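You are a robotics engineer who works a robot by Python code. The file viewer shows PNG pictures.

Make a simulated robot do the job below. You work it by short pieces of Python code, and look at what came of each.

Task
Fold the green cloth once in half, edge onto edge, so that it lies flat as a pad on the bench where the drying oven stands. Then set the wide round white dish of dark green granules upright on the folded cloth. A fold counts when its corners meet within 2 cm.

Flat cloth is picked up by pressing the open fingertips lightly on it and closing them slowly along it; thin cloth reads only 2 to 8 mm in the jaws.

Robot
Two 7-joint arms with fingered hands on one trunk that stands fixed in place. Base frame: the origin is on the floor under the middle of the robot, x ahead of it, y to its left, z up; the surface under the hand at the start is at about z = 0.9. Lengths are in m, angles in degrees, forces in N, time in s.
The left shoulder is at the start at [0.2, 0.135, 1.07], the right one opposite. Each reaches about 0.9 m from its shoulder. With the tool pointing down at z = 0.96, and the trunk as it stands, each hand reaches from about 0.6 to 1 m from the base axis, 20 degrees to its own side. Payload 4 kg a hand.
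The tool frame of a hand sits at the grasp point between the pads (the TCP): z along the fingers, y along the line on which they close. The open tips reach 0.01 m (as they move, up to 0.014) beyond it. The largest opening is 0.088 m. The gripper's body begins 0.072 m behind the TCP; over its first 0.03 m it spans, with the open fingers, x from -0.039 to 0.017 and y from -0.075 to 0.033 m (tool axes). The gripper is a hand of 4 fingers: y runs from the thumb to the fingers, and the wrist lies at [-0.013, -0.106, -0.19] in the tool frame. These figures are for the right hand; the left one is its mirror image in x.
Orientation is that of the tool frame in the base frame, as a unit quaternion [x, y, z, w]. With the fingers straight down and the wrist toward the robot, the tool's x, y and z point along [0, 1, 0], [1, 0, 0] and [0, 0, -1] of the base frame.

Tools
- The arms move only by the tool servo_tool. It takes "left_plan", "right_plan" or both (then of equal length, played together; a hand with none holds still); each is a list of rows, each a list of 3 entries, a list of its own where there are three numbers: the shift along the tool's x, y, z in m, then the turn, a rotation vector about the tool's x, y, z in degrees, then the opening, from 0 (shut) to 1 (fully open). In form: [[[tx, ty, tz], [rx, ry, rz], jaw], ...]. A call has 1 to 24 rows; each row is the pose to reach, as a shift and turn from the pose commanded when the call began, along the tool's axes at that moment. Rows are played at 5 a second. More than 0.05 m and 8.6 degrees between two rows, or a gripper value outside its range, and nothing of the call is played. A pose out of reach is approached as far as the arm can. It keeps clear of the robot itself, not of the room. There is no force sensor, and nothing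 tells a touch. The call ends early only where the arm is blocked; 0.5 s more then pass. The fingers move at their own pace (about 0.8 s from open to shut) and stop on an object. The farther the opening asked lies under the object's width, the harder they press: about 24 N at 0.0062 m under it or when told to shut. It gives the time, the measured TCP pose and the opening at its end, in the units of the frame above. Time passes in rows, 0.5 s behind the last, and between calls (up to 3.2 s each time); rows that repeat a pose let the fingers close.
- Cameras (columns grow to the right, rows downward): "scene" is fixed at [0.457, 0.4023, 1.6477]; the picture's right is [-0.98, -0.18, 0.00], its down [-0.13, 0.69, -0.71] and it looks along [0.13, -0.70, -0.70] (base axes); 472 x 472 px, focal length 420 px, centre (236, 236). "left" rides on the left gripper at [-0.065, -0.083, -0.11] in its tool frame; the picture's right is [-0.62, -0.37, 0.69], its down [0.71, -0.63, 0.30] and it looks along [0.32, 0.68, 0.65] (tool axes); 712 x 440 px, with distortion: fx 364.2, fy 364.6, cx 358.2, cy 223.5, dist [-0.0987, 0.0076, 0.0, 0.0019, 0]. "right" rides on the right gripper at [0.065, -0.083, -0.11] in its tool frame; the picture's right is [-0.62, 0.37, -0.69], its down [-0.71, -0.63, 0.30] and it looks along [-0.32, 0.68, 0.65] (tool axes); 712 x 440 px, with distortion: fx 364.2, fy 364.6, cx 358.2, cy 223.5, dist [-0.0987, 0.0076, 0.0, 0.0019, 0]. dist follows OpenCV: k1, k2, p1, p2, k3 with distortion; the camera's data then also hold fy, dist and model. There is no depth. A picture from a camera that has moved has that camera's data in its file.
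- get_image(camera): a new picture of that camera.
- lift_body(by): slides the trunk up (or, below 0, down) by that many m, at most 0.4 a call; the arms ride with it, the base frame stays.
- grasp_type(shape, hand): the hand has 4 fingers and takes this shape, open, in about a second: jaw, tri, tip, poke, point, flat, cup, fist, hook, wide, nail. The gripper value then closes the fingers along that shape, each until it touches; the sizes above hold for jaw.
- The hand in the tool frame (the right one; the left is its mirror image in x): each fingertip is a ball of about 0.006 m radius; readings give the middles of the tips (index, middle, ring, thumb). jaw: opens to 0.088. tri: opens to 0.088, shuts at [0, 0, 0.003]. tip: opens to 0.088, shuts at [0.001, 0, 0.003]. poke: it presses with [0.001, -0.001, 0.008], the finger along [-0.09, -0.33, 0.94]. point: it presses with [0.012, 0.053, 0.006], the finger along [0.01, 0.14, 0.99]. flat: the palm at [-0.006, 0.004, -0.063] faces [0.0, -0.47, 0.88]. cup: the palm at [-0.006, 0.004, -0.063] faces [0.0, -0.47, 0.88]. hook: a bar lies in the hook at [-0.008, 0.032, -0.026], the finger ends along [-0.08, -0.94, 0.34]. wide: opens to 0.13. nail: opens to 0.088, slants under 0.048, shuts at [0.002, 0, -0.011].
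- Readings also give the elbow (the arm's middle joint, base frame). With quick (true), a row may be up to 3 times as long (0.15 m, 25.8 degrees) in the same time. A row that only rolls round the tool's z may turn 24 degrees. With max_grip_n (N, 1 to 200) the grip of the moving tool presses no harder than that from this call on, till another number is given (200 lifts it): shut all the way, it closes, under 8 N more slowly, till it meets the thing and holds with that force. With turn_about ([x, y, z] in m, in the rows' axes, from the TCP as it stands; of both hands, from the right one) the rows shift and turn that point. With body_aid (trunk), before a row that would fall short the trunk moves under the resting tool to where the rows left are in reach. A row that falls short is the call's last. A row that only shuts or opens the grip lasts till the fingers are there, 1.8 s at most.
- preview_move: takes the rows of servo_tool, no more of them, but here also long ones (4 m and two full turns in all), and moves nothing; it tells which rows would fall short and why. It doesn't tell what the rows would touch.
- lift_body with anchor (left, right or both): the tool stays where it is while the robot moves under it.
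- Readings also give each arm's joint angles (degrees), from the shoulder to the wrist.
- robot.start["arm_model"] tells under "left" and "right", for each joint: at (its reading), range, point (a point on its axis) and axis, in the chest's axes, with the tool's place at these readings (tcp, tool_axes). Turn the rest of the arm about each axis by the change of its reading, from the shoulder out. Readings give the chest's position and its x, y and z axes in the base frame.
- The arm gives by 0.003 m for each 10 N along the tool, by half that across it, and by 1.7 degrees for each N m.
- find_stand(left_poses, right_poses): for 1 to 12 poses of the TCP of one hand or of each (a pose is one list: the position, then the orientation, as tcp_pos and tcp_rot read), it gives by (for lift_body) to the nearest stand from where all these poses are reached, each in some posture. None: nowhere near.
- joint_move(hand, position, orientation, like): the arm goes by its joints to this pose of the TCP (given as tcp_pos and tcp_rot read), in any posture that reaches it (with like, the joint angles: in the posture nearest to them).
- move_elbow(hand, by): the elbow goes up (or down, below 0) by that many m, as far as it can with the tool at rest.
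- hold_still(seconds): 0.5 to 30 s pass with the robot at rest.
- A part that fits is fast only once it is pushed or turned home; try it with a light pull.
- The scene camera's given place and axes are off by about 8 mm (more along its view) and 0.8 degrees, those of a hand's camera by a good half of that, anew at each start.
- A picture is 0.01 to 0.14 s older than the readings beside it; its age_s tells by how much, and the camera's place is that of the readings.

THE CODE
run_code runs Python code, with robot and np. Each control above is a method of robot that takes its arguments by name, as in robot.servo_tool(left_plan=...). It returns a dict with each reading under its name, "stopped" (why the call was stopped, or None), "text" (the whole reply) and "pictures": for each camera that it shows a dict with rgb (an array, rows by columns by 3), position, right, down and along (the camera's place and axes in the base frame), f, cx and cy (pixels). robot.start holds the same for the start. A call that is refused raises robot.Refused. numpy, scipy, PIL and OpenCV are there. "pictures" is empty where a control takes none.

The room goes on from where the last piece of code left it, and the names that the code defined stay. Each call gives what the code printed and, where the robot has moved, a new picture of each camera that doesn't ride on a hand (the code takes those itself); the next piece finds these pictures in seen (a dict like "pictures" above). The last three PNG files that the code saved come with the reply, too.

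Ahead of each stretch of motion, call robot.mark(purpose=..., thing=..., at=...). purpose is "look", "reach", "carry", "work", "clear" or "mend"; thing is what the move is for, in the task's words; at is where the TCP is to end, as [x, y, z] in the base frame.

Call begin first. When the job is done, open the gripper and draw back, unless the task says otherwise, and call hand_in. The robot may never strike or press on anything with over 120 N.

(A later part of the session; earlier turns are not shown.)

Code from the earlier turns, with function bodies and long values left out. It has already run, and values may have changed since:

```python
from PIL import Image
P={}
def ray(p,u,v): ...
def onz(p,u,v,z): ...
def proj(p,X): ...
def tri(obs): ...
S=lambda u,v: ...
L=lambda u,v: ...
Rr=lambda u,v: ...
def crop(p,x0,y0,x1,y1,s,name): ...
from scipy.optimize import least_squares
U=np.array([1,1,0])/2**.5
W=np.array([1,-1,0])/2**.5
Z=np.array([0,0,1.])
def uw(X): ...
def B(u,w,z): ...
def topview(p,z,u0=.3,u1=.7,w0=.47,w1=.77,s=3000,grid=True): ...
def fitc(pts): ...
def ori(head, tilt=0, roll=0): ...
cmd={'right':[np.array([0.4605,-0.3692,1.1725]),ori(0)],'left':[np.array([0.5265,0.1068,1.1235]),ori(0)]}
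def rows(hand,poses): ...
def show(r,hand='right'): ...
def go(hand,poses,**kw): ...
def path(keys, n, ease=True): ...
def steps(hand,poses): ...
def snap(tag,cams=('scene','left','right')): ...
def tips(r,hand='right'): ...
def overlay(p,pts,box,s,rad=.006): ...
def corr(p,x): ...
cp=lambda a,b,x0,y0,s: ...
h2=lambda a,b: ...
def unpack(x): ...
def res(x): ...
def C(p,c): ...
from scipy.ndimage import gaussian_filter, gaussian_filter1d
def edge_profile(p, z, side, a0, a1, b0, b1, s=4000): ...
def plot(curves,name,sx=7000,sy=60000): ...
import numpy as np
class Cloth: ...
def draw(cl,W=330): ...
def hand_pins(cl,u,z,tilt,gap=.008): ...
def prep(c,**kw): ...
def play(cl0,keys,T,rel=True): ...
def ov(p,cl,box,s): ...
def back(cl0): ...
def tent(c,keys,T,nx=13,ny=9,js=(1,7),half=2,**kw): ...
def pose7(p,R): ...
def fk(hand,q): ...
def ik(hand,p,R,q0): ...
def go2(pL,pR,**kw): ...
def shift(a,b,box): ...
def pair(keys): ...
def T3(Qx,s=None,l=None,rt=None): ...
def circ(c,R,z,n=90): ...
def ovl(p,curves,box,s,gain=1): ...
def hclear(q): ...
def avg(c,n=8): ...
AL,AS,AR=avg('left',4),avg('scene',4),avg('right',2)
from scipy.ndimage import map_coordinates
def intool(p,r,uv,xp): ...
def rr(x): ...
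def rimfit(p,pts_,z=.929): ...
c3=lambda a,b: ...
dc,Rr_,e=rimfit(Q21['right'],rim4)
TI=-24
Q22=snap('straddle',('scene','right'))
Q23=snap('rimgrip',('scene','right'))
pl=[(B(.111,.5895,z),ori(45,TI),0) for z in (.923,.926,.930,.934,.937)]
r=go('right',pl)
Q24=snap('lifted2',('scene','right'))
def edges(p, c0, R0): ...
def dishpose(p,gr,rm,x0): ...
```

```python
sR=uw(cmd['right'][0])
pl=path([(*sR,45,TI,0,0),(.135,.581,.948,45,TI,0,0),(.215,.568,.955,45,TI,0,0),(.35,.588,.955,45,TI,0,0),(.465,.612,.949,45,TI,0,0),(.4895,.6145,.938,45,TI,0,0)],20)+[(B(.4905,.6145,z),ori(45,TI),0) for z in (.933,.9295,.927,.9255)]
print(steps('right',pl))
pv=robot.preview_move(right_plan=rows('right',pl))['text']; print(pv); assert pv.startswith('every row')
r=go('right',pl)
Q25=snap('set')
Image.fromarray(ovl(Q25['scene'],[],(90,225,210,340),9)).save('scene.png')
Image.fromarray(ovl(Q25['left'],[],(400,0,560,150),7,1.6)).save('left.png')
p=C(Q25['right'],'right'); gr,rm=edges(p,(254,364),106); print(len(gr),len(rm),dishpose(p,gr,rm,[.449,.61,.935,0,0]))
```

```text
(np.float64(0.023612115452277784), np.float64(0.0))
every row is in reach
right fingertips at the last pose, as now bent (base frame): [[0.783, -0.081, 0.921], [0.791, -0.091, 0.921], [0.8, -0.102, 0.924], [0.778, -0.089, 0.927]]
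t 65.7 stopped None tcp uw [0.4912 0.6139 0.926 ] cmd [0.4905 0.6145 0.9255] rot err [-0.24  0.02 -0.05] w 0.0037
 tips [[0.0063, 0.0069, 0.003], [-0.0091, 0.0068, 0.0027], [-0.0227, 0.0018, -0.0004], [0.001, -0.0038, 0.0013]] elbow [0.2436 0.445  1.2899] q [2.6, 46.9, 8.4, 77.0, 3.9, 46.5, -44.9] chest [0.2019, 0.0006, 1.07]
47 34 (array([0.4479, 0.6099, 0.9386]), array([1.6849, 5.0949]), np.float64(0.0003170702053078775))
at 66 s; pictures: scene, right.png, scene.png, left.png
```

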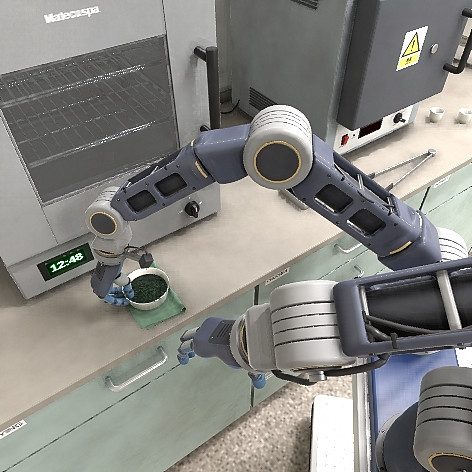

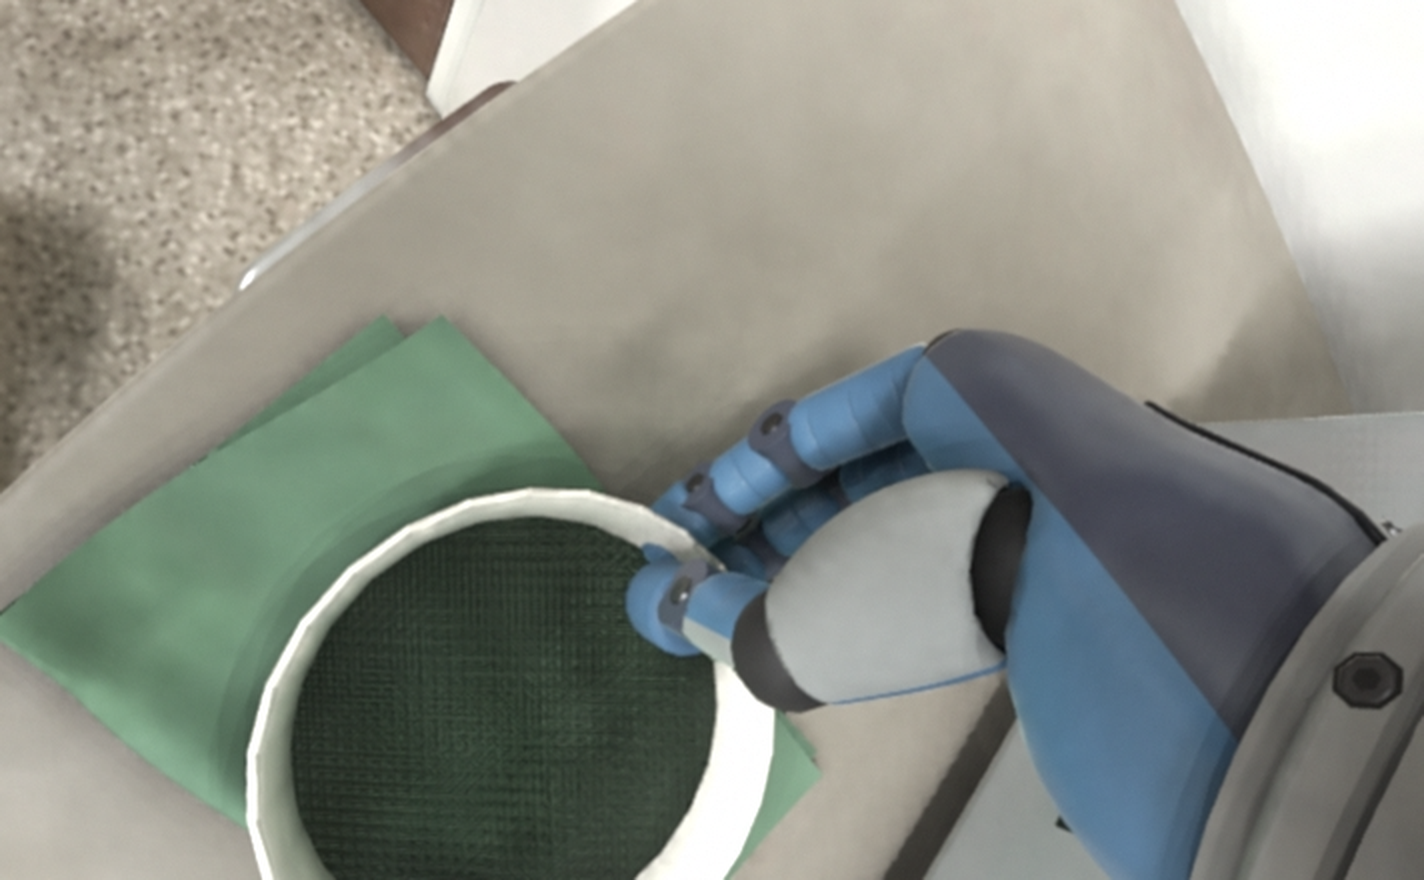

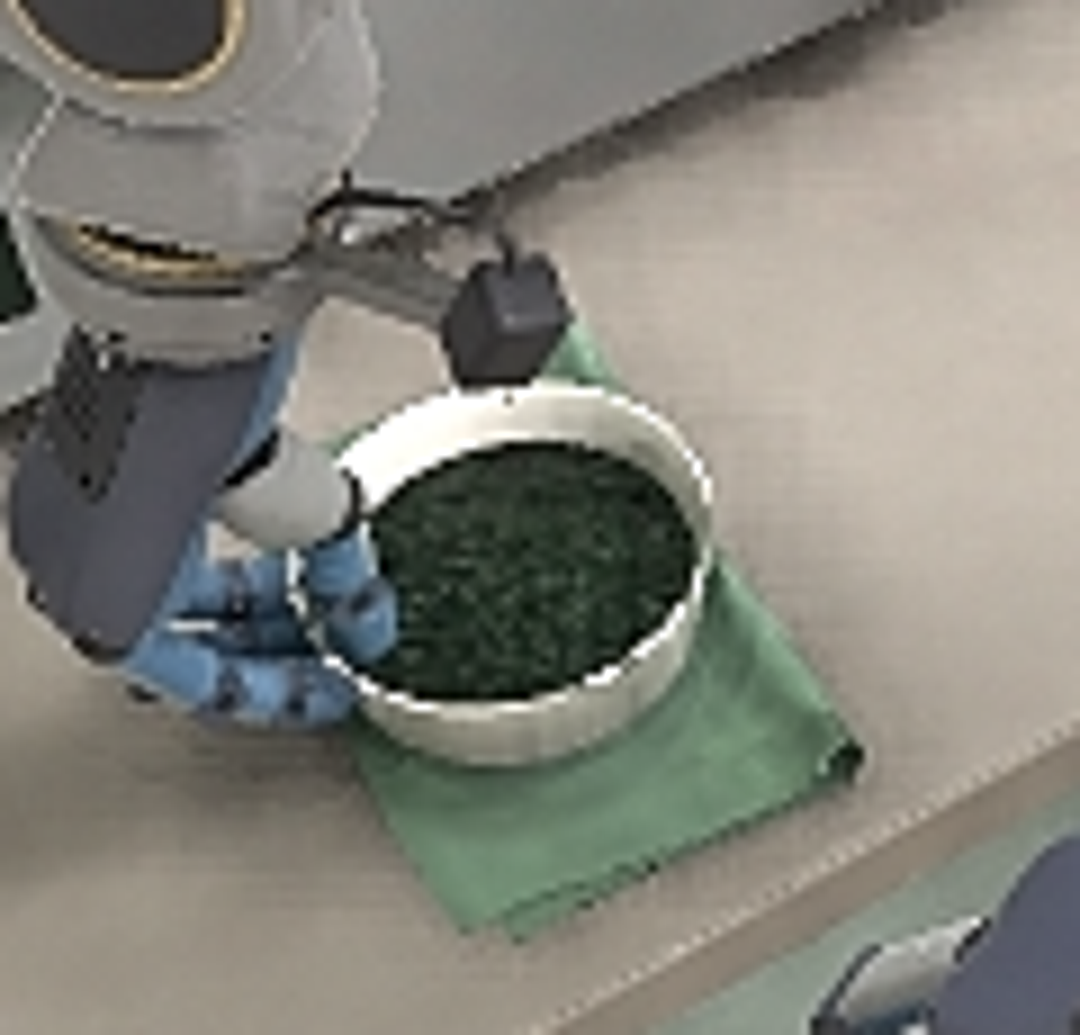

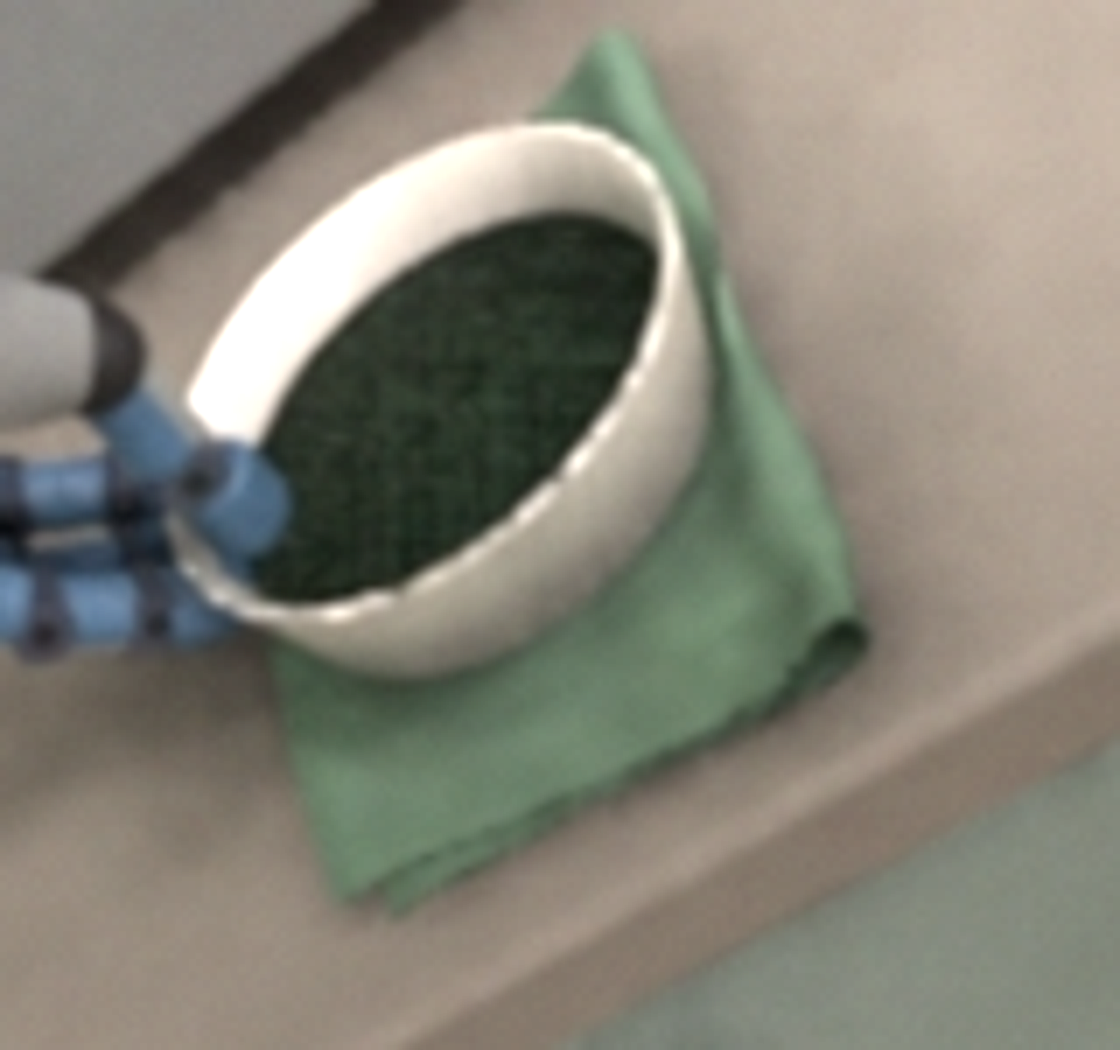

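```python
pl=[(B(u,.6145,z),ori(45,TI),j) for u,z,j in [(.4905,.9245,0),(.4905,.9245,.08),(.491,.9248,.15),(.4925,.926,.20),(.494,.932,.20),(.495,.944,.20),(.495,.960,.20)]]
pl+=path([(.495,.6145,.960,45,TI,0,.2),(.488,.603,.995,43,-21,0,.35),(.43,.555,1.045,35,-11,0,.65),(.35,.51,1.075,25,0,0,.8)],9)
print(steps('right',pl))
pv=robot.preview_move(right_plan=rows('right',pl))['text']; print(pv); assert pv.startswith('every row')
robot.mark(purpose='clear',thing='white dish of dark green granules',at=[float(a) for a in B(.35,.51,1.075)])
r=go('right',pl)
Q26=snap('end')
Image.fromarray(ovl(Q26['scene'],[],(90,225,210,340),9)).save('scene.png')
Image.fromarray(ovl(Q26['left'],[],(400,0,560,150),7,1.6)).save('left.png')
```

```text
(np.float64(0.0317022188697834), np.float64(4.554290358039483))
every row is in reach
right fingertips at the last pose, as now bent (base frame): [[0.611, -0.105, 1.072], [0.618, -0.119, 1.073], [0.619, -0.134, 1.075], [0.604, -0.114, 1.074]]
t 69.8 stopped None tcp uw [0.3488 0.5096 1.0749] cmd [0.35  0.51  1.075] rot err [0.06 0.1  0.35] w 0.0999
 tips [[0.0052, 0.0563, -0.0013], [-0.0091, 0.0585, -0.0014], [-0.0232, 0.0583, -0.0038], [-0.0004, -0.0577, -0.0025]] elbow [0.0704 0.2703 1.4303] q [24.5, 0.5, 18.3, 126.9, 43.8, 26.4, -66.3] chest [0.2016, 0.0006, 1.07]
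at 70 s; pictures: scene, right.png, scene.png, left.png
```

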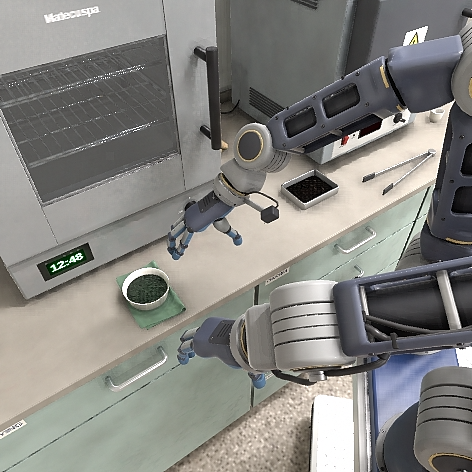

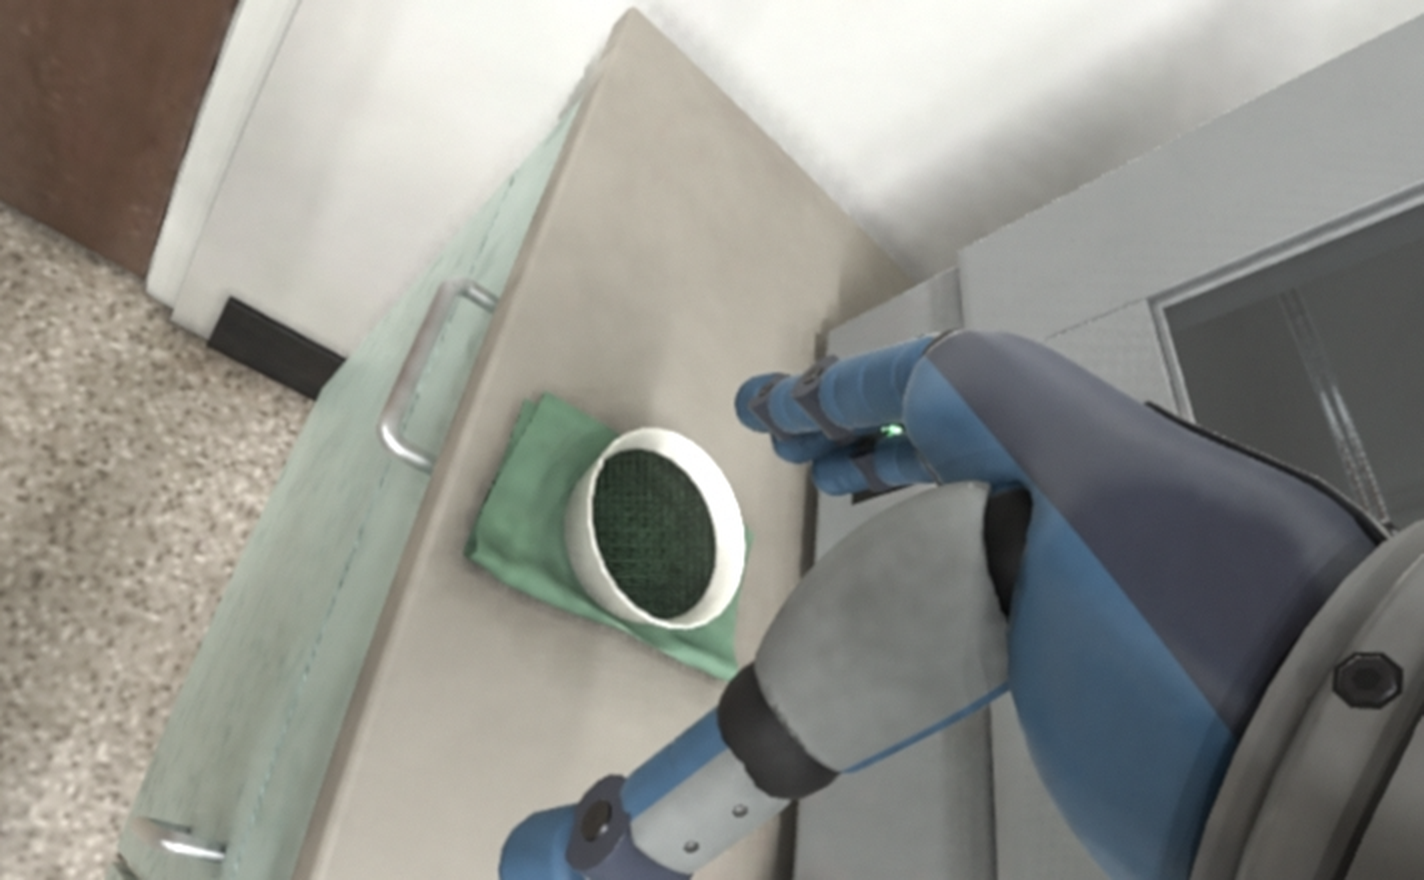

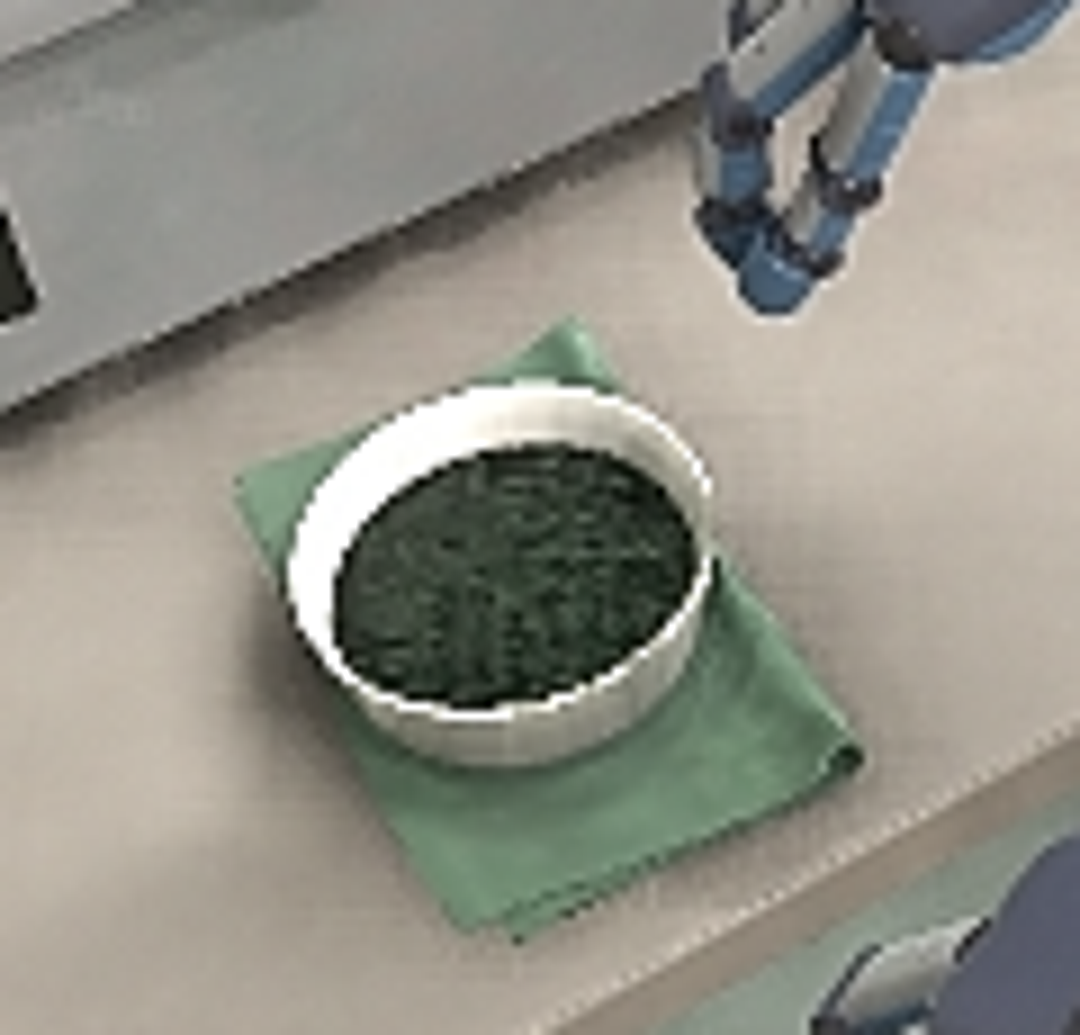

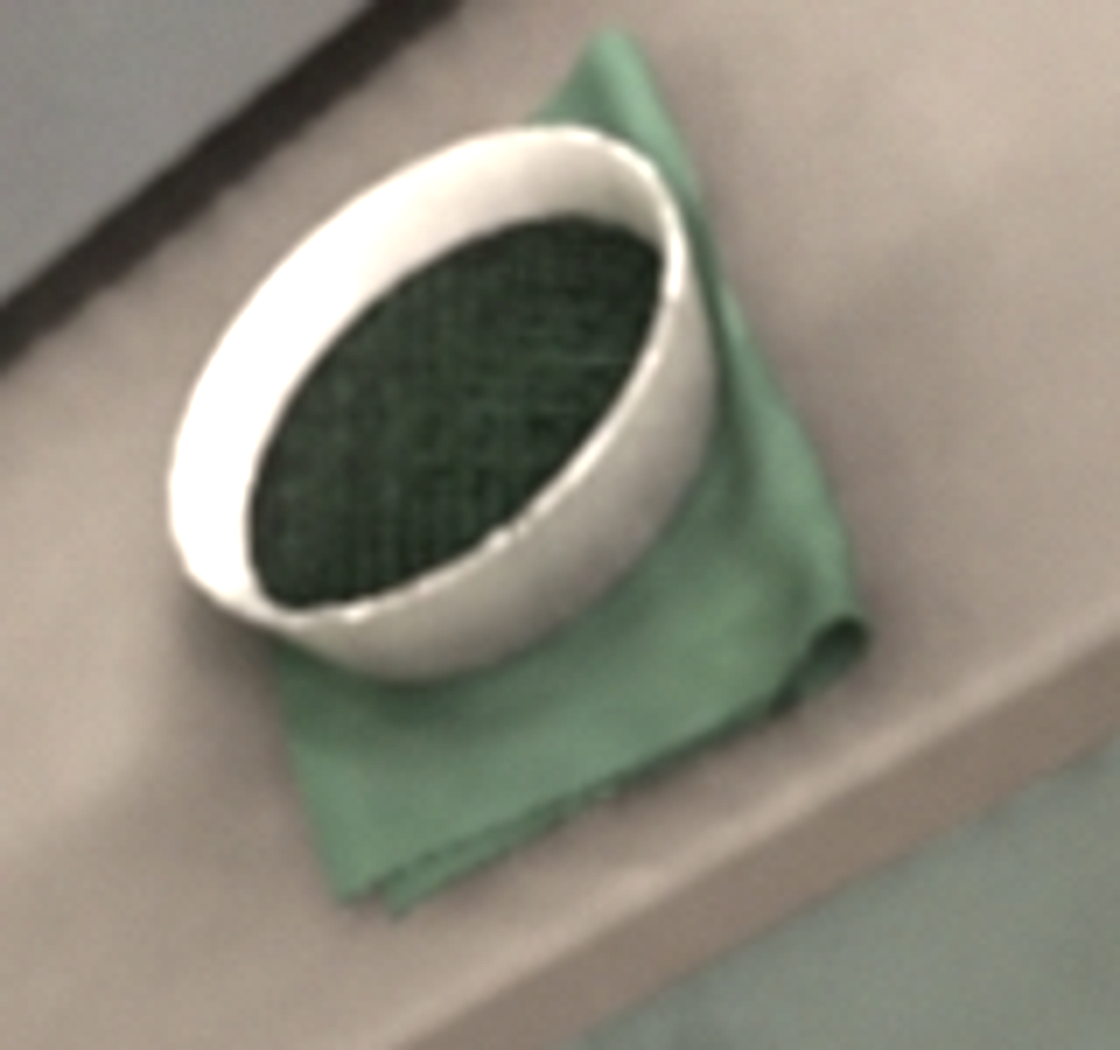

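```python
def t3(o): X,e=tri(o); return uw(X),e
sc=C(Q26['scene'],'scene'); lf=C(Q26['left'],'left'); rt=C(Q26['right'],'right'); r25=C(Q25['right'],'right')
D=t3([(sc,*cp(463,932,90,225,9)),(lf,*cp(340,903,400,0,7)),(rt,*h2(545,393)),(r25,*h2(442,316))])
Cc=t3([(sc,*cp(517,942,90,225,9)),(lf,*cp(398,916,400,0,7)),(rt,*h2(526,400)),(r25,*h2(384,315))])
print(D,Cc,np.linalg.norm(D[0]-Cc[0]))
AS2=avg('scene',4)
Image.fromarray(np.hstack([ovl(AS2,[],(108,265,140,297),20),ovl(AS,[],(108,265,140,297),20)])).save('a.png')
Image.fromarray(np.hstack([ovl(P['scene'],[],(150,20,472,270),2.4),ovl(AS2,[],(150,20,472,270),2.4)])).save('b.png')
Image.fromarray(ovl(Q25['right'],[],(360,340,440,440),9)).save('c.png')
```

```text
(array([0.4978, 0.5417, 0.9004]), [0.001, 0.0007, 0.0007, 0.0009]) (array([0.4891, 0.5336, 0.8989]), [0.0007, 0.0009, 0.0007, 0.0009]) 0.012025132211944786
at 70 s; pictures: a.png, b.png, c.png
```

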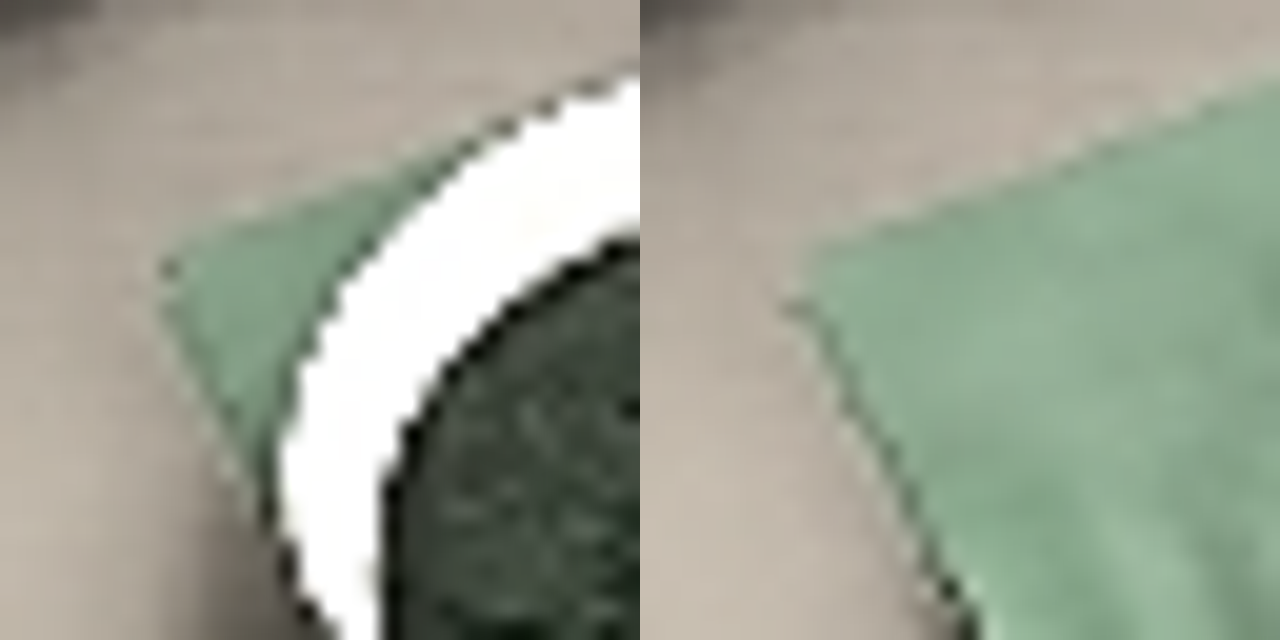

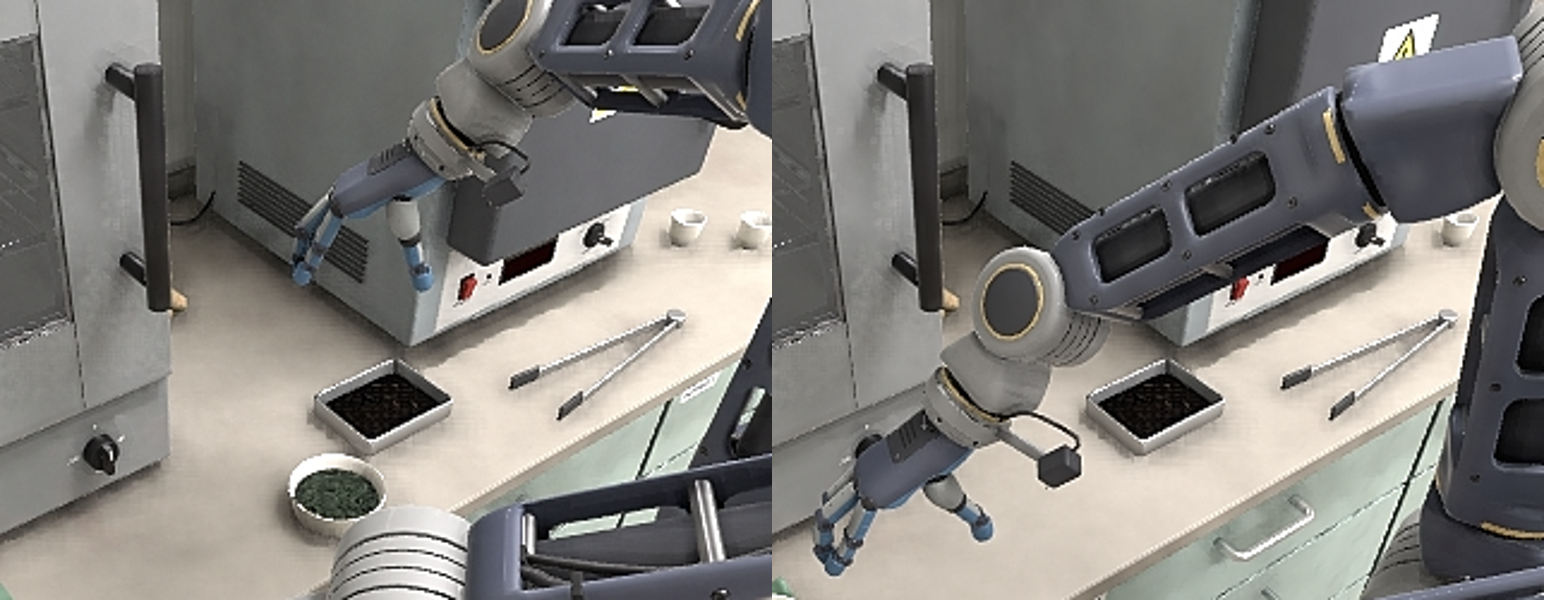

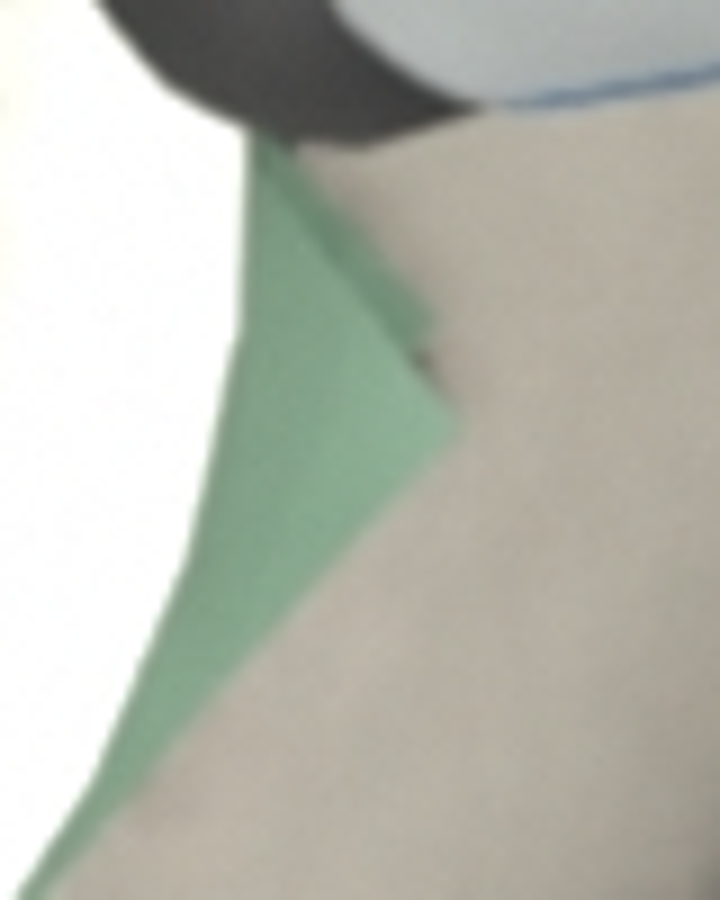

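Request:
hand_in()

```text
Handed in.
```

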